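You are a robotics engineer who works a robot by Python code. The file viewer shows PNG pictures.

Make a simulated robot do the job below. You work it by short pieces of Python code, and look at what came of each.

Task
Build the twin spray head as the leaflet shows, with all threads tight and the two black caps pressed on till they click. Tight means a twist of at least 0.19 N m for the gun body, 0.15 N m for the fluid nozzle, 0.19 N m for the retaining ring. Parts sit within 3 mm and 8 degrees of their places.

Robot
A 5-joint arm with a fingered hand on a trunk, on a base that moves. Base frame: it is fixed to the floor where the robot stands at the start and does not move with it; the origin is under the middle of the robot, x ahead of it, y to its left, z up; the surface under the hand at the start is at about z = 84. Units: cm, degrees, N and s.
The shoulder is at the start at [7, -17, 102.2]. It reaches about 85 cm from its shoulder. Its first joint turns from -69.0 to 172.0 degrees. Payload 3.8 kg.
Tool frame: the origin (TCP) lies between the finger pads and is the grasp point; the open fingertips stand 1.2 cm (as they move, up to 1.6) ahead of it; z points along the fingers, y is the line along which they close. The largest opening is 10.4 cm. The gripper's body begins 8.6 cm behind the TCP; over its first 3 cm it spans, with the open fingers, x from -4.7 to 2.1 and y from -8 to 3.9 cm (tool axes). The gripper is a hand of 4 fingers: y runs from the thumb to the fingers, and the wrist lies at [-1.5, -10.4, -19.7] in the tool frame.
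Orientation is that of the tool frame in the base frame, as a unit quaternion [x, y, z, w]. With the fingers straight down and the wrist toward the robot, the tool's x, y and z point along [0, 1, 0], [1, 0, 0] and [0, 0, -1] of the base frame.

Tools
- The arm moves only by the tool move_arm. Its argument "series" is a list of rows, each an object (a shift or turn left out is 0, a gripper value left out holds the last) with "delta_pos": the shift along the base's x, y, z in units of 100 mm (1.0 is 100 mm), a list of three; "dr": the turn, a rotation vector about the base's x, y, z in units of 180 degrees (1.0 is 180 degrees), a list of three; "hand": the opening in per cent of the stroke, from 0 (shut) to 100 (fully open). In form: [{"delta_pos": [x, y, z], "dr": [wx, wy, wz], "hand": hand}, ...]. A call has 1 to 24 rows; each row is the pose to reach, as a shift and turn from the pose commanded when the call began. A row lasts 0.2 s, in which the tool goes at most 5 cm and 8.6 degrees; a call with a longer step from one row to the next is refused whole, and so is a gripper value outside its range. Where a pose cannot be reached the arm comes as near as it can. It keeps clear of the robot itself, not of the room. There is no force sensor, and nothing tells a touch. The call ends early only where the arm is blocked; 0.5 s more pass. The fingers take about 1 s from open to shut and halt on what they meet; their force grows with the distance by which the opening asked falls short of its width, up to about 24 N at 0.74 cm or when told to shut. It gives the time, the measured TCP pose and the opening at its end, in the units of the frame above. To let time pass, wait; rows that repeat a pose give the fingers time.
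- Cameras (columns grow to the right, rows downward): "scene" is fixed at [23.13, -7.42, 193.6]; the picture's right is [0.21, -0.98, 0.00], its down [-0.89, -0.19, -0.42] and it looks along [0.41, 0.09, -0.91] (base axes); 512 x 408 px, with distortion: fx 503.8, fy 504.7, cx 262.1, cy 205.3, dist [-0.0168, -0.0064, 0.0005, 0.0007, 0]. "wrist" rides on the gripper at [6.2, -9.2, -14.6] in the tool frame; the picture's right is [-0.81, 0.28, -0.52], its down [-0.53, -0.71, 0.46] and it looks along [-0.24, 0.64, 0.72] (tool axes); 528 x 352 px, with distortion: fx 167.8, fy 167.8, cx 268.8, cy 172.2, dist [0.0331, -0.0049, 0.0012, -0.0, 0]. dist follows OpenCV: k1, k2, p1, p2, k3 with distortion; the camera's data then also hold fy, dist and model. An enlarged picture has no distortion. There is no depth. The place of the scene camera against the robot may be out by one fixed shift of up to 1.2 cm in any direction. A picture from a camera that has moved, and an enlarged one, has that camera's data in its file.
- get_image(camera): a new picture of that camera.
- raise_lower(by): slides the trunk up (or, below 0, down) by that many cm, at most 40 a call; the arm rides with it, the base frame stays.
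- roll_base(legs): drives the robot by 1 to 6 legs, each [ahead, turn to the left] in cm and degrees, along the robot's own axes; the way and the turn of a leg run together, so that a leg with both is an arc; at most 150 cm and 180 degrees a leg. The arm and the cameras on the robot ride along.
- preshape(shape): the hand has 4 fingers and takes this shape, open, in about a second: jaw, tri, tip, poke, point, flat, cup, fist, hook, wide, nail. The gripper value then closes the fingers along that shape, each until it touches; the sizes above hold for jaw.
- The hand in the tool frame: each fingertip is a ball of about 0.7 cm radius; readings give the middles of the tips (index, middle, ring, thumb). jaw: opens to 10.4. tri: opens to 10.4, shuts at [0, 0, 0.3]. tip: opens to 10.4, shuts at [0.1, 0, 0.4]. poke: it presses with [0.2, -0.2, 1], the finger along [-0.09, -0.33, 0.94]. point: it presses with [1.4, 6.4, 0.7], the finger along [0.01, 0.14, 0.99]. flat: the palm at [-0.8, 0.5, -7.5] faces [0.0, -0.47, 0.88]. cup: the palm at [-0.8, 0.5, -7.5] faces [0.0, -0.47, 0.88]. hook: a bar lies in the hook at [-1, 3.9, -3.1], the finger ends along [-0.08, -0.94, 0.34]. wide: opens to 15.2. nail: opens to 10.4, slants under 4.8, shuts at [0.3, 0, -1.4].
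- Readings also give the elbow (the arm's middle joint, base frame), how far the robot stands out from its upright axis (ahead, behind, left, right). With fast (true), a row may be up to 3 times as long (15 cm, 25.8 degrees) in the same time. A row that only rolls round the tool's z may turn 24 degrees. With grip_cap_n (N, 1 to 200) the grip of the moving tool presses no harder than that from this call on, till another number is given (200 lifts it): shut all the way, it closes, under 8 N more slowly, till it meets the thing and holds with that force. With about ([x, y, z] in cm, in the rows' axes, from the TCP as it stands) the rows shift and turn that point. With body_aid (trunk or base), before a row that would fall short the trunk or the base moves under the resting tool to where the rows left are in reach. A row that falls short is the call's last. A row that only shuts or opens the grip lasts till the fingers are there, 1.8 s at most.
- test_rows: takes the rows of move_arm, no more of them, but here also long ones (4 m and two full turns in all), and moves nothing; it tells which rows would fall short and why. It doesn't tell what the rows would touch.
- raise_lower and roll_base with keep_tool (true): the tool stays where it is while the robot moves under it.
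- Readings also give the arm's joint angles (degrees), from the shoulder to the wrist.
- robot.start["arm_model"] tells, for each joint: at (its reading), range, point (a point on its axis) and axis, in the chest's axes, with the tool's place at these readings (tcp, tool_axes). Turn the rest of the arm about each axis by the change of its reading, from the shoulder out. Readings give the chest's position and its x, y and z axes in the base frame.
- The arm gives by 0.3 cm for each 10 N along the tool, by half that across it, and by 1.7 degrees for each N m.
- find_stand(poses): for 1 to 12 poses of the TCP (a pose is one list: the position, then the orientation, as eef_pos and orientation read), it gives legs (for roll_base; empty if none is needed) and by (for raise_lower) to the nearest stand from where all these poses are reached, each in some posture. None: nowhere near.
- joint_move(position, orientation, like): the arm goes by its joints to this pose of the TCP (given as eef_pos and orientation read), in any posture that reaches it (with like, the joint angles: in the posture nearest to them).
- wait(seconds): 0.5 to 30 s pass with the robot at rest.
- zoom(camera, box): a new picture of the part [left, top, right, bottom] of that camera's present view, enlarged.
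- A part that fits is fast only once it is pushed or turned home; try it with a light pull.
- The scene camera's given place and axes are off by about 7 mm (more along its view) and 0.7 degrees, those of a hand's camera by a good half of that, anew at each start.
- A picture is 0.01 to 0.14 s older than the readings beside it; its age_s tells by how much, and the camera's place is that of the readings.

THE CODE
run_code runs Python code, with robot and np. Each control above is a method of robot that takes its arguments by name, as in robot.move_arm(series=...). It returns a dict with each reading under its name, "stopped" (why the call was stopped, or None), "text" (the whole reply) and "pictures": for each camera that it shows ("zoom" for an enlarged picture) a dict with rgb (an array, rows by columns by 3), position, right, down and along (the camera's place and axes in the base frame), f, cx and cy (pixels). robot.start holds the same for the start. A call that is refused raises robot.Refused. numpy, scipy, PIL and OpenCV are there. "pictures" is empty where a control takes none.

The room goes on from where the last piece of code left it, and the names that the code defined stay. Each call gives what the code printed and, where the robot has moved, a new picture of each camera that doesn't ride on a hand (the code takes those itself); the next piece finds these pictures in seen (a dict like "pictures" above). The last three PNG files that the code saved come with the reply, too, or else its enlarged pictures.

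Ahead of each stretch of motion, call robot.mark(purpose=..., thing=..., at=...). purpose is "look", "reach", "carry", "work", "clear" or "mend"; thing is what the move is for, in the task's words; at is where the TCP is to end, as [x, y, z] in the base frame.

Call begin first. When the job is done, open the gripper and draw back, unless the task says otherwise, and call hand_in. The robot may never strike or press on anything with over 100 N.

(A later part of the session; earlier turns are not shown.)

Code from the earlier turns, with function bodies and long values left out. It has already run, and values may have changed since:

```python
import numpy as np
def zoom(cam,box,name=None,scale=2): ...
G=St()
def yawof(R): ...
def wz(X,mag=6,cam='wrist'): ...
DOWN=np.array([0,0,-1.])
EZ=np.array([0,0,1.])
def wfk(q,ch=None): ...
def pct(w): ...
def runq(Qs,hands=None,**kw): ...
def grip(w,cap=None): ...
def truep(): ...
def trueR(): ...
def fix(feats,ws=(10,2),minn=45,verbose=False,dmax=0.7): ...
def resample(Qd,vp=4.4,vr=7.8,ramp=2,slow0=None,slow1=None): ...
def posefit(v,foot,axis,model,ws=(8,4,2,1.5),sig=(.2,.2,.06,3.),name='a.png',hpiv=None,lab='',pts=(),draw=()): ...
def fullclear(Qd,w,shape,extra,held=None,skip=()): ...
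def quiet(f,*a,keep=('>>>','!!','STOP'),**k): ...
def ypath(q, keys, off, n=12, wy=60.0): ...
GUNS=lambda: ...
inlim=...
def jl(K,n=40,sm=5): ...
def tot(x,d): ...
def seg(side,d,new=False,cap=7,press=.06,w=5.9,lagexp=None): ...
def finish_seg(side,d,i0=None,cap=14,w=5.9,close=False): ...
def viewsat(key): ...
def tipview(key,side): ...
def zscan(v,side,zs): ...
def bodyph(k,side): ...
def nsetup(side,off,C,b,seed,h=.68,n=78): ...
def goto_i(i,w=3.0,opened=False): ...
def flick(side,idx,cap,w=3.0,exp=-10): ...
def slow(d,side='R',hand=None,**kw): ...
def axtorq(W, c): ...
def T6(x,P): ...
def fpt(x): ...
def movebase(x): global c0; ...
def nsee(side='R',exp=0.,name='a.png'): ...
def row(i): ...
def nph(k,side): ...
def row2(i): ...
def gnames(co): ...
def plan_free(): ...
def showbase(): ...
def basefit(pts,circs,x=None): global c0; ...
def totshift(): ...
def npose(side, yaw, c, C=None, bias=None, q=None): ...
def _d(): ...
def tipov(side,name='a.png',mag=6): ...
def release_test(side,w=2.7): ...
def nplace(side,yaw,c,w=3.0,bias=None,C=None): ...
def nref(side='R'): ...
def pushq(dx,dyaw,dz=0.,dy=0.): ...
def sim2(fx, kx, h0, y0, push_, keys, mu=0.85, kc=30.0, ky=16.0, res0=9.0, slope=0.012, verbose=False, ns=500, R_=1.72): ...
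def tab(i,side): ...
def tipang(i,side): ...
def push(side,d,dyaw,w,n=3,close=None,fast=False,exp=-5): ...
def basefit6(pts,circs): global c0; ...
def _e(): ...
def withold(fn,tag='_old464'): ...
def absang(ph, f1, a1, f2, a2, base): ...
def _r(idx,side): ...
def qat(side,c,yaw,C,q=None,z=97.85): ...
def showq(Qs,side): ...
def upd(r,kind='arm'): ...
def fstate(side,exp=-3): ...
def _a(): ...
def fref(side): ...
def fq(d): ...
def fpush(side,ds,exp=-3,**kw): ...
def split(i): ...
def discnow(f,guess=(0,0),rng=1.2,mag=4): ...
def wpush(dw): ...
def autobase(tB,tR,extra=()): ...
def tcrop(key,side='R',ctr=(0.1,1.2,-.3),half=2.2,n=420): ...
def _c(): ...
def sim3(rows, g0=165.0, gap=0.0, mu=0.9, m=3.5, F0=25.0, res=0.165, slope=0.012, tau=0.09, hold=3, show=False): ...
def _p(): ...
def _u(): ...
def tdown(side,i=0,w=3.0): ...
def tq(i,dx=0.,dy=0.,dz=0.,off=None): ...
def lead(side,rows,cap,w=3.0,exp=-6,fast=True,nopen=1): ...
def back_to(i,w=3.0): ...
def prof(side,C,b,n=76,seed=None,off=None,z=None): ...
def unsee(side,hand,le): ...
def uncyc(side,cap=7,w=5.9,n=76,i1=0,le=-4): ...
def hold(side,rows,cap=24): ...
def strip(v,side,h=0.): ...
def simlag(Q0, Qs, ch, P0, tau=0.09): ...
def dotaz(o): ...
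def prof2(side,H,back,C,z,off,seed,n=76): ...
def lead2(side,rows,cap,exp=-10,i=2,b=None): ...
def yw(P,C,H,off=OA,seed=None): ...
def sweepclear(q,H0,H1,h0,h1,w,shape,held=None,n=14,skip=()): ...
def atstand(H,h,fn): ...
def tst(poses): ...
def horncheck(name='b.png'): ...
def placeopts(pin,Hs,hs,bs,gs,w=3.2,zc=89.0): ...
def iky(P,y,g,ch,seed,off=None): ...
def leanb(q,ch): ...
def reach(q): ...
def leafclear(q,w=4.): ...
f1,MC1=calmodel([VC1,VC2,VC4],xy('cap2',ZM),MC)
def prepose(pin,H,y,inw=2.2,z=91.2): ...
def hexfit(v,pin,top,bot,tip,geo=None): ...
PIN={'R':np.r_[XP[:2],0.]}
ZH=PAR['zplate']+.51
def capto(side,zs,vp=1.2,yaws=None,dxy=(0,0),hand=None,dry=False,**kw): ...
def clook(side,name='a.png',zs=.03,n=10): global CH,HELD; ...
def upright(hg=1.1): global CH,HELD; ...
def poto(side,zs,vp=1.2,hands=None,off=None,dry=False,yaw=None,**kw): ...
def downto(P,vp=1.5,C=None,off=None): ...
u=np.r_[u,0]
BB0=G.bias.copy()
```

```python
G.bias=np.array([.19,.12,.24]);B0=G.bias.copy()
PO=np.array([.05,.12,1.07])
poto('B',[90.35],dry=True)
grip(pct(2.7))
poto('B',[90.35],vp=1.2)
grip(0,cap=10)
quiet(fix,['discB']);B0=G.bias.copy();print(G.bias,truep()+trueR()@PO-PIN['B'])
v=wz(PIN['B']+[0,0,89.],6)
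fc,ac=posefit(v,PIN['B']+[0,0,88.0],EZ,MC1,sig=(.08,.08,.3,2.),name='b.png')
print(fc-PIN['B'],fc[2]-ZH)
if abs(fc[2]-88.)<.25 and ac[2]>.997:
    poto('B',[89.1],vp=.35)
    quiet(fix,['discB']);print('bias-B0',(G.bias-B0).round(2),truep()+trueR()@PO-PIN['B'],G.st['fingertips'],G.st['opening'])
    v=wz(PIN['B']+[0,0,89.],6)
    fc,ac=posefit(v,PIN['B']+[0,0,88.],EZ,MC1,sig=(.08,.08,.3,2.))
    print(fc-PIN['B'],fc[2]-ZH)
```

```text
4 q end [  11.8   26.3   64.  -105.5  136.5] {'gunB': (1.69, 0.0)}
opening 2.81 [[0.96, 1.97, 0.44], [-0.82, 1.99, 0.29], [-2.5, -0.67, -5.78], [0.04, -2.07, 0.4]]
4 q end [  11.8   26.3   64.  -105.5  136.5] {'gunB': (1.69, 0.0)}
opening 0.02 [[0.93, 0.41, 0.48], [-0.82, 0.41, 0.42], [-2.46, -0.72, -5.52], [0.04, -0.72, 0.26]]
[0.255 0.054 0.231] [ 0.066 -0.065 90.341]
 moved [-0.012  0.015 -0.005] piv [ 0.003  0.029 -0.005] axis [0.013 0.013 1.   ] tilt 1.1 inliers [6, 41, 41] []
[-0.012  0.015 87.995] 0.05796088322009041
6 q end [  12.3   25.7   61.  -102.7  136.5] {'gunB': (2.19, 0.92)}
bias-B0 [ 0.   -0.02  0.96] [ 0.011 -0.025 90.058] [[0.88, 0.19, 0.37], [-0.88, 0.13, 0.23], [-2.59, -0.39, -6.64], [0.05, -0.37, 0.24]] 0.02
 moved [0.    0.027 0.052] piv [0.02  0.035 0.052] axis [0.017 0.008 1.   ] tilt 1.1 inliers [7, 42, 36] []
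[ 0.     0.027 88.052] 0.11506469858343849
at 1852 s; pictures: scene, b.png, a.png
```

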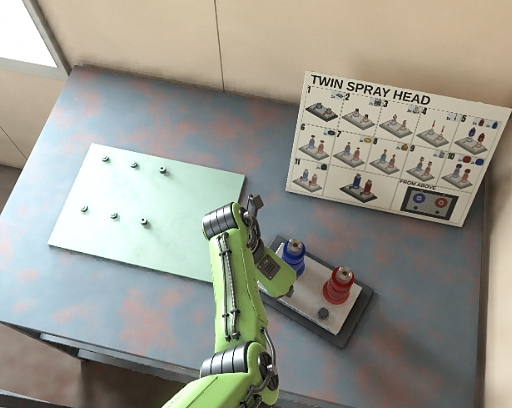

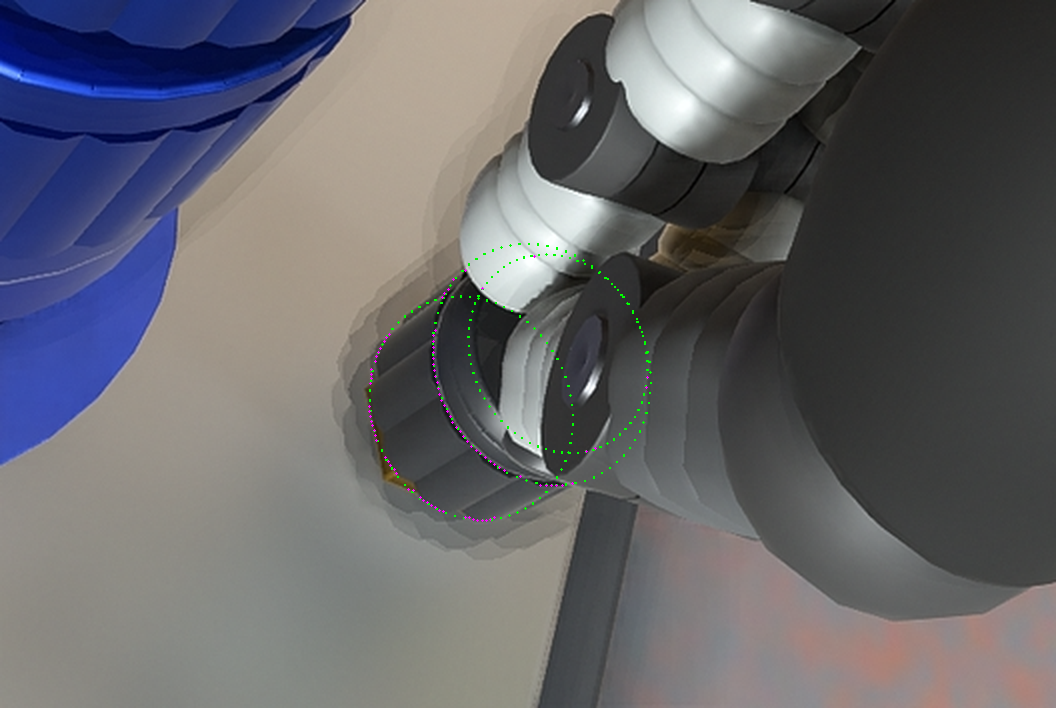

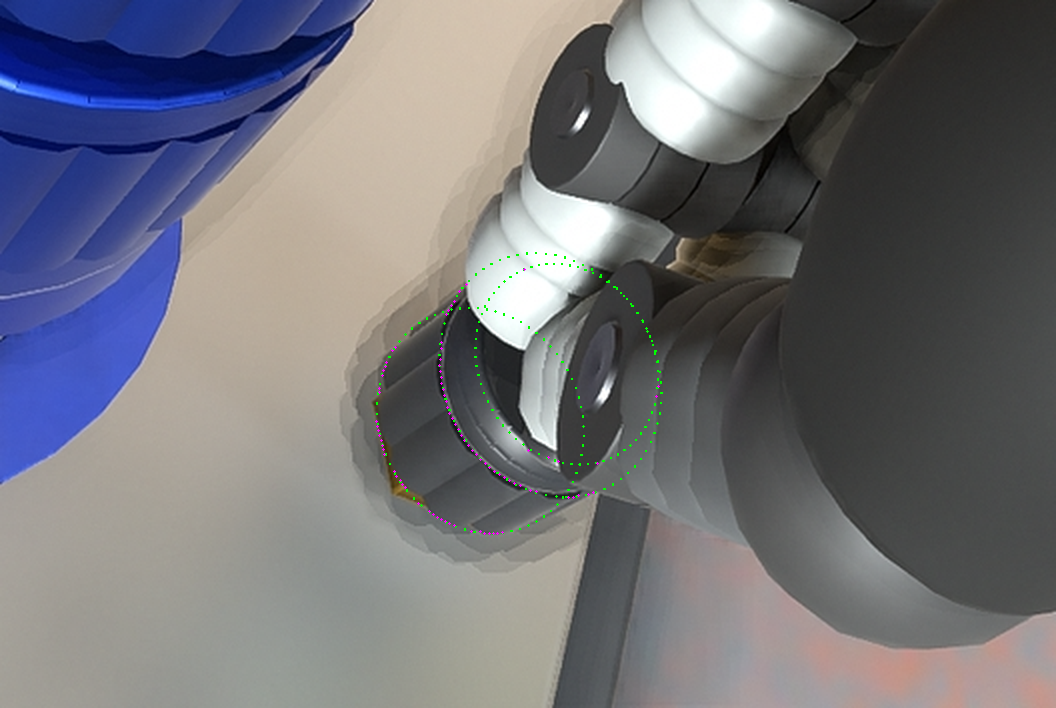

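```python
G.bias=B0.copy()
robot.mark(purpose='work',thing='second black cap (light pull check)',at=[53.9,-3.65,89.6])
poto('B',[90.3],vp=.9)
grip(pct(2.8))
GO=np.array([0,.08,.36])
poto('B',[89.15],vp=1.0,off=GO)
grip(0,cap=5)
quiet(fix,['discB']);B1=G.bias.copy();print('bias',G.bias.round(2),truep()+trueR()@GO,G.p)
v=wz(PIN['B']+[0,0,89.],6)
fc,ac=posefit(v,PIN['B']+[0,0,88.05],EZ,MC1,sig=(.08,.08,.3,2.),name='b.png')
print(fc-PIN['B'],fc[2]-ZH, 'in tool',trueR().T@(fc-truep()))
P0_=G.cmd[0]+G.cmd[1]@GO+G.bias
Qd=ypath(G.qc,[(P0_+[0,0,.42],yawof(G.cmd[1]),G.cmd[1].T@DOWN)],GO);runq(resample(Qd,vp=.25,ramp=1))
quiet(fix,['discB']);print('bias-B1',(G.bias-B1).round(2),truep()+trueR()@GO,G.p,G.st['fingertips'])
v=wz(PIN['B']+[0,0,89.],6)
fc,ac=posefit(v,PIN['B']+[0,0,88.15],EZ,MC1,sig=(.08,.08,.3,2.),name='a.png')
print(fc-PIN['B'],fc[2]-ZH, 'in tool',trueR().T@(fc-truep()))
```

```text
4 q end [  11.7   26.2   64.1 -105.5  136.5] {'gunB': (2.19, 0.0)}
opening 2.74 [[0.72, 2.06, 0.42], [-0.9, 2.13, 0.45], [-2.43, -0.73, -5.59], [0.0, -2.22, 0.33]]
4 q end [  12.8   25.5   59.1 -101.1  136.4] {'gunB': (1.86, 0.92)}
opening 1.43 [[0.99, 1.3, 0.36], [-0.86, 1.35, 0.37], [-2.53, -0.63, -6.33], [0.03, -1.71, 0.28]]
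bias [0.26 0.09 0.2 ] [53.931 -3.661 89.116] [53.93 -3.61 89.37]
 moved [-0.012  0.022 -0.009] piv [-0.005  0.026 -0.009] axis [0.006 0.004 1.   ] tilt 0.4 inliers [51, 19, 25] []
[-0.012  0.022 88.041] 0.10356472633357328 in tool [-0.022  0.104  1.434]
bias-B1 [-0.   -0.02 -0.25] [53.927 -3.681 89.281] [53.96 -3.58 89.55] [[0.91, 1.42, 0.48], [-0.86, 1.35, 0.37], [-2.51, -0.64, -6.37], [0.16, -1.61, 0.37]]
 moved [-0.001  0.028 -0.109] piv [ 0.008  0.026 -0.109] axis [ 0.008 -0.002  1.   ] tilt 0.4 inliers [49, 18, 20] []
[-0.001  0.028 88.041] 0.103656950187073 in tool [-0.023  0.073  1.6  ]
at 1859 s; pictures: scene, b.png, a.png
```

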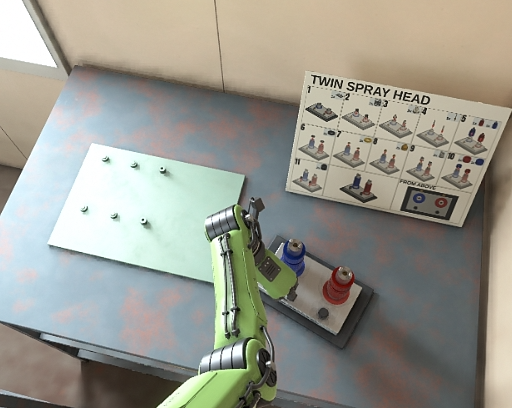

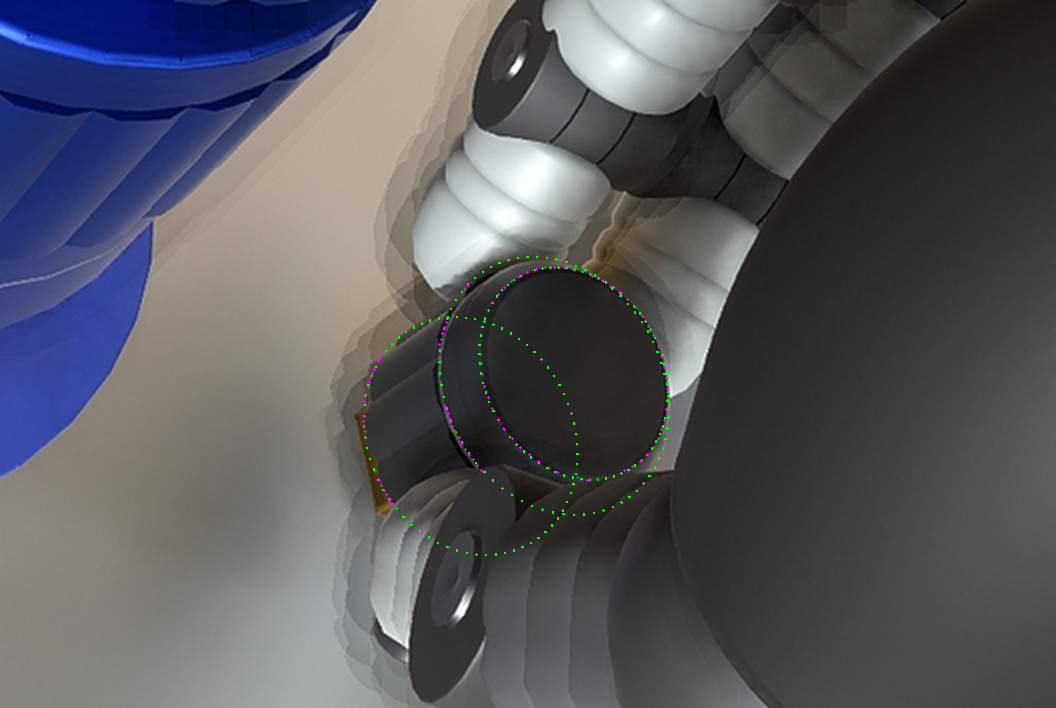

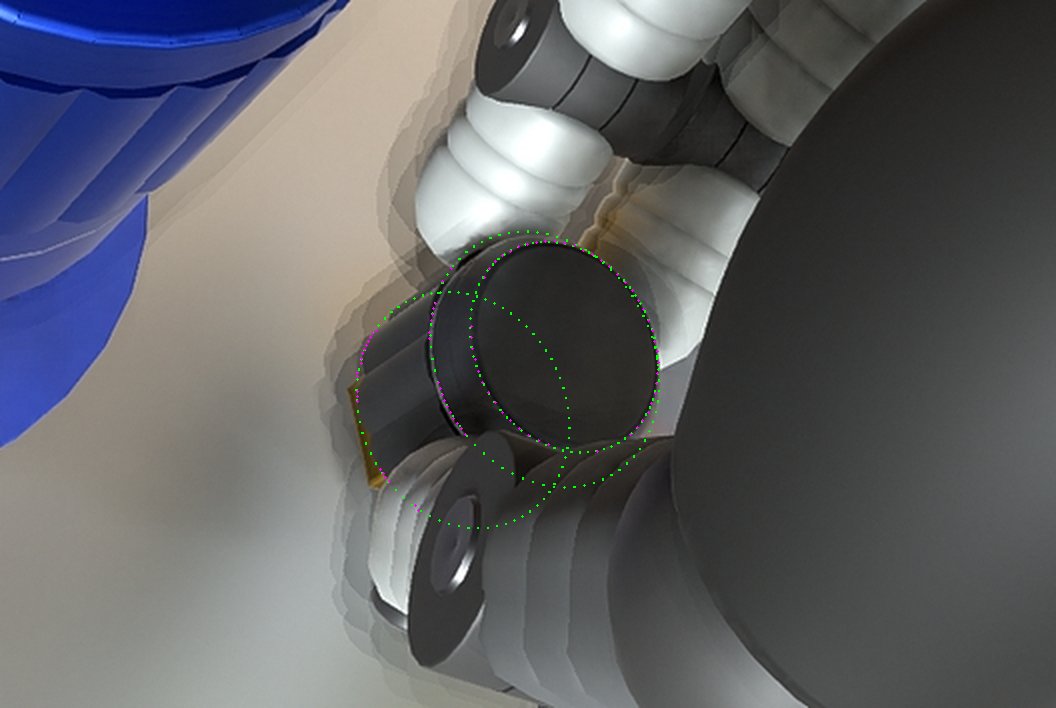

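```python
G.bias=B1.copy()
C=G.cmd[1].T@DOWN;y=yawof(G.cmd[1])
Qd=ypath(G.qc,[(PIN['B']+[0,0,91.0],y+2,C),(PIN['B']-u*2.2+[0,0,92.6],y+12,C)],GO)
qfin=np.array([12.,20.,100.,-85.,60.])
print(wfk(qfin)[0],yawof(wfk(qfin)[1]),wfk(qfin)[1].T@DOWN,inlim(qfin,3))
for qf in ([15,14,95,-90,50.],[20,16,92,-90,50.],[22,14,90,-92,40.]):
    qf=np.array(qf);qv3=Qd[-1]+(qf-Qd[-1])*.3+[-8,0,8,0,0]
    Qm=jl([G.qc,Qd[12],Qd[-1],qv3,qf],sm=3)
    print(qf,wfk(qf)[0].round(1),inlim(Qm,3).all(),fullclear(Qm[8::2],3.2,'tri',GUNS(),skip=('cap1',)))
    print(np.array([wfk(q)[0] for q in Qm[::len(Qm)//8]]).round(1).tolist())
```

```text
[ 62.045  18.652 105.602] -22.996148553623236 [-0.213  0.095  0.972] True
[ 15.  14.  95. -90.  50.] [ 58.8  22.  102.8] True {'pin': (1.4, 0.0), 'plate': (2.59, 0.0), 'gunB': (2.65, 0.0)}
[[53.7, -3.7, 89.7], [52.0, -3.0, 92.4], [51.0, 0.5, 92.8], [50.1, 4.4, 93.3], [51.7, 8.0, 94.4], [53.4, 11.6, 95.9], [55.1, 15.0, 97.7], [56.7, 18.2, 99.8], [58.4, 21.2, 102.2]]
[ 20.  16.  92. -90.  50.] [ 62.6  21.6 105.6] True {'pin': (1.4, 0.0), 'plate': (2.59, 0.0), 'gunB': (2.65, 0.0)}
[[53.7, -3.7, 89.7], [51.9, -2.9, 92.5], [51.5, 1.0, 93.1], [51.6, 5.0, 94.1], [53.8, 8.5, 95.6], [56.0, 11.9, 97.5], [58.2, 15.2, 99.7], [60.2, 18.2, 102.2], [62.2, 21.1, 105.0]]
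[ 22.  14.  90. -92.  40.] [ 61.6  22.8 105.3] True {'pin': (1.4, 0.0), 'plate': (2.59, 0.0), 'gunB': (2.65, 0.0)}
[[53.7, -3.7, 89.7], [51.8, -2.8, 92.6], [51.3, 1.3, 93.0], [51.2, 5.5, 93.9], [53.3, 9.3, 95.4], [55.4, 12.9, 97.3], [57.5, 16.3, 99.6], [59.5, 19.5, 102.2], [61.4, 22.6, 105.1]]
at 1859 s; pictures: none, as the robot has not moved
```

```python
qf=np.array([20,16,92,-90,50.]);qv3=Qd[-1]+(qf-Qd[-1])*.3+[-8,0,8,0,0]
Qm=jl([G.qc,Qd[6],Qd[12],Qd[-1],qv3,qf],sm=3)
robot.mark(purpose='clear',thing='twin spray head (finished)',at=[62.6,21.6,105.6])
grip(pct(3.2),cap=200)
Qs=resample(Qm,vp=3.4,slow0=(2.,1.0));Pq=np.array([wfk(q)[0] for q in Qs])
hs=[pct(3.2) if p[1]<9 else min(100.,pct(3.2)+(p[1]-9)*9) for p in Pq];hs[-1]=100.
runq(Qs,hs);print(G.p,G.st['opening'])
zoom('scene',[240,215,385,355],'a.png',2);zoom('scene',[280,65,512,235],'b.png',2)
```

```text
opening 3.2 [[0.91, 2.21, 0.41], [-0.78, 2.32, 0.37], [-2.4, -0.64, -5.58], [0.04, -2.37, 0.3]]
[ 62.77  21.71 105.7 ] 10.17
at 1865 s; pictures: scene, a.png, b.png
```

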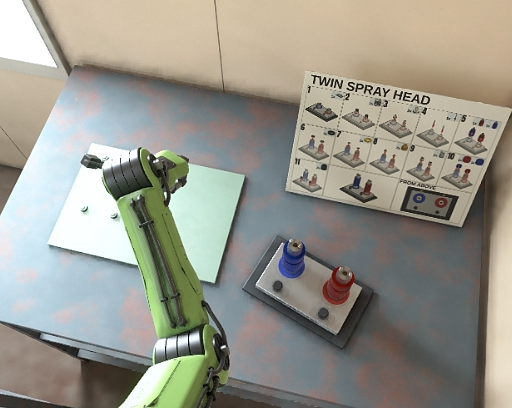

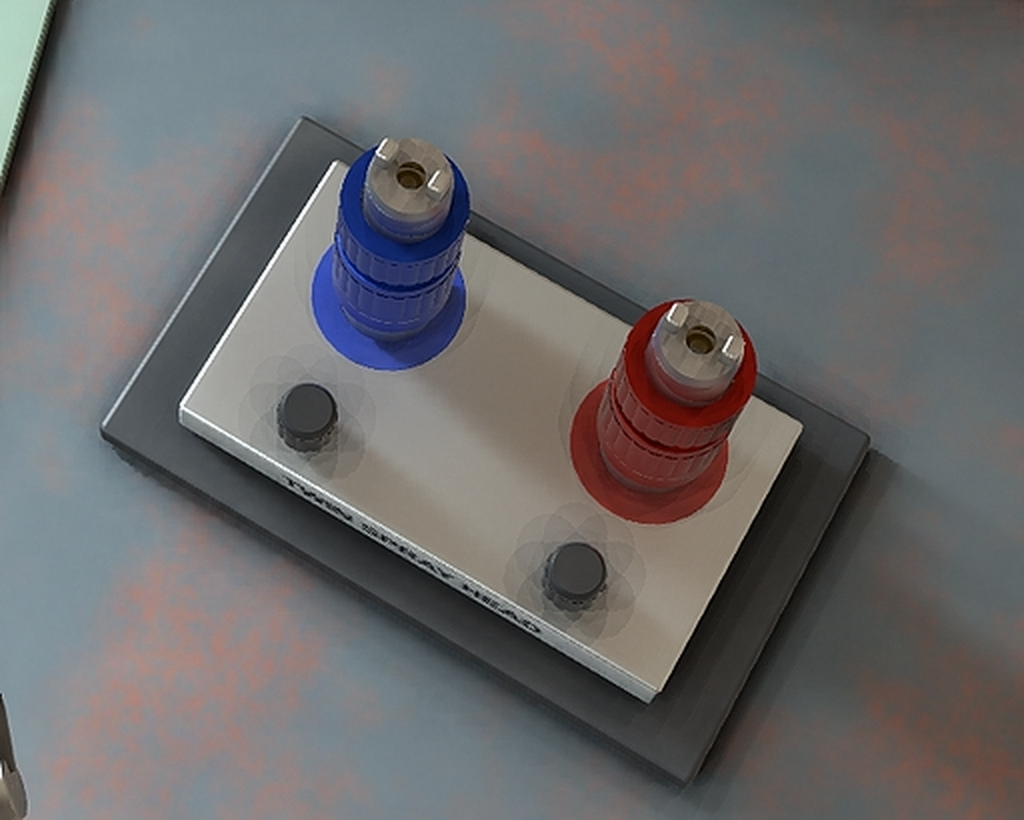

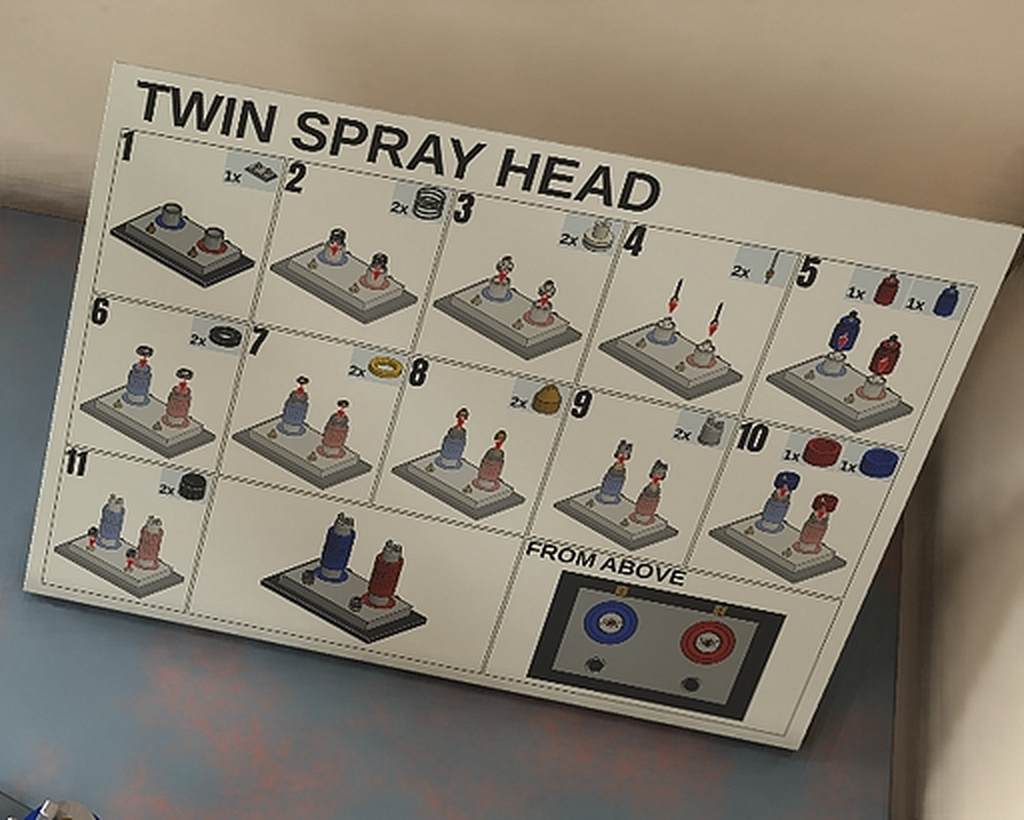

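Request:
hand_in()

```text
Handed in.
```

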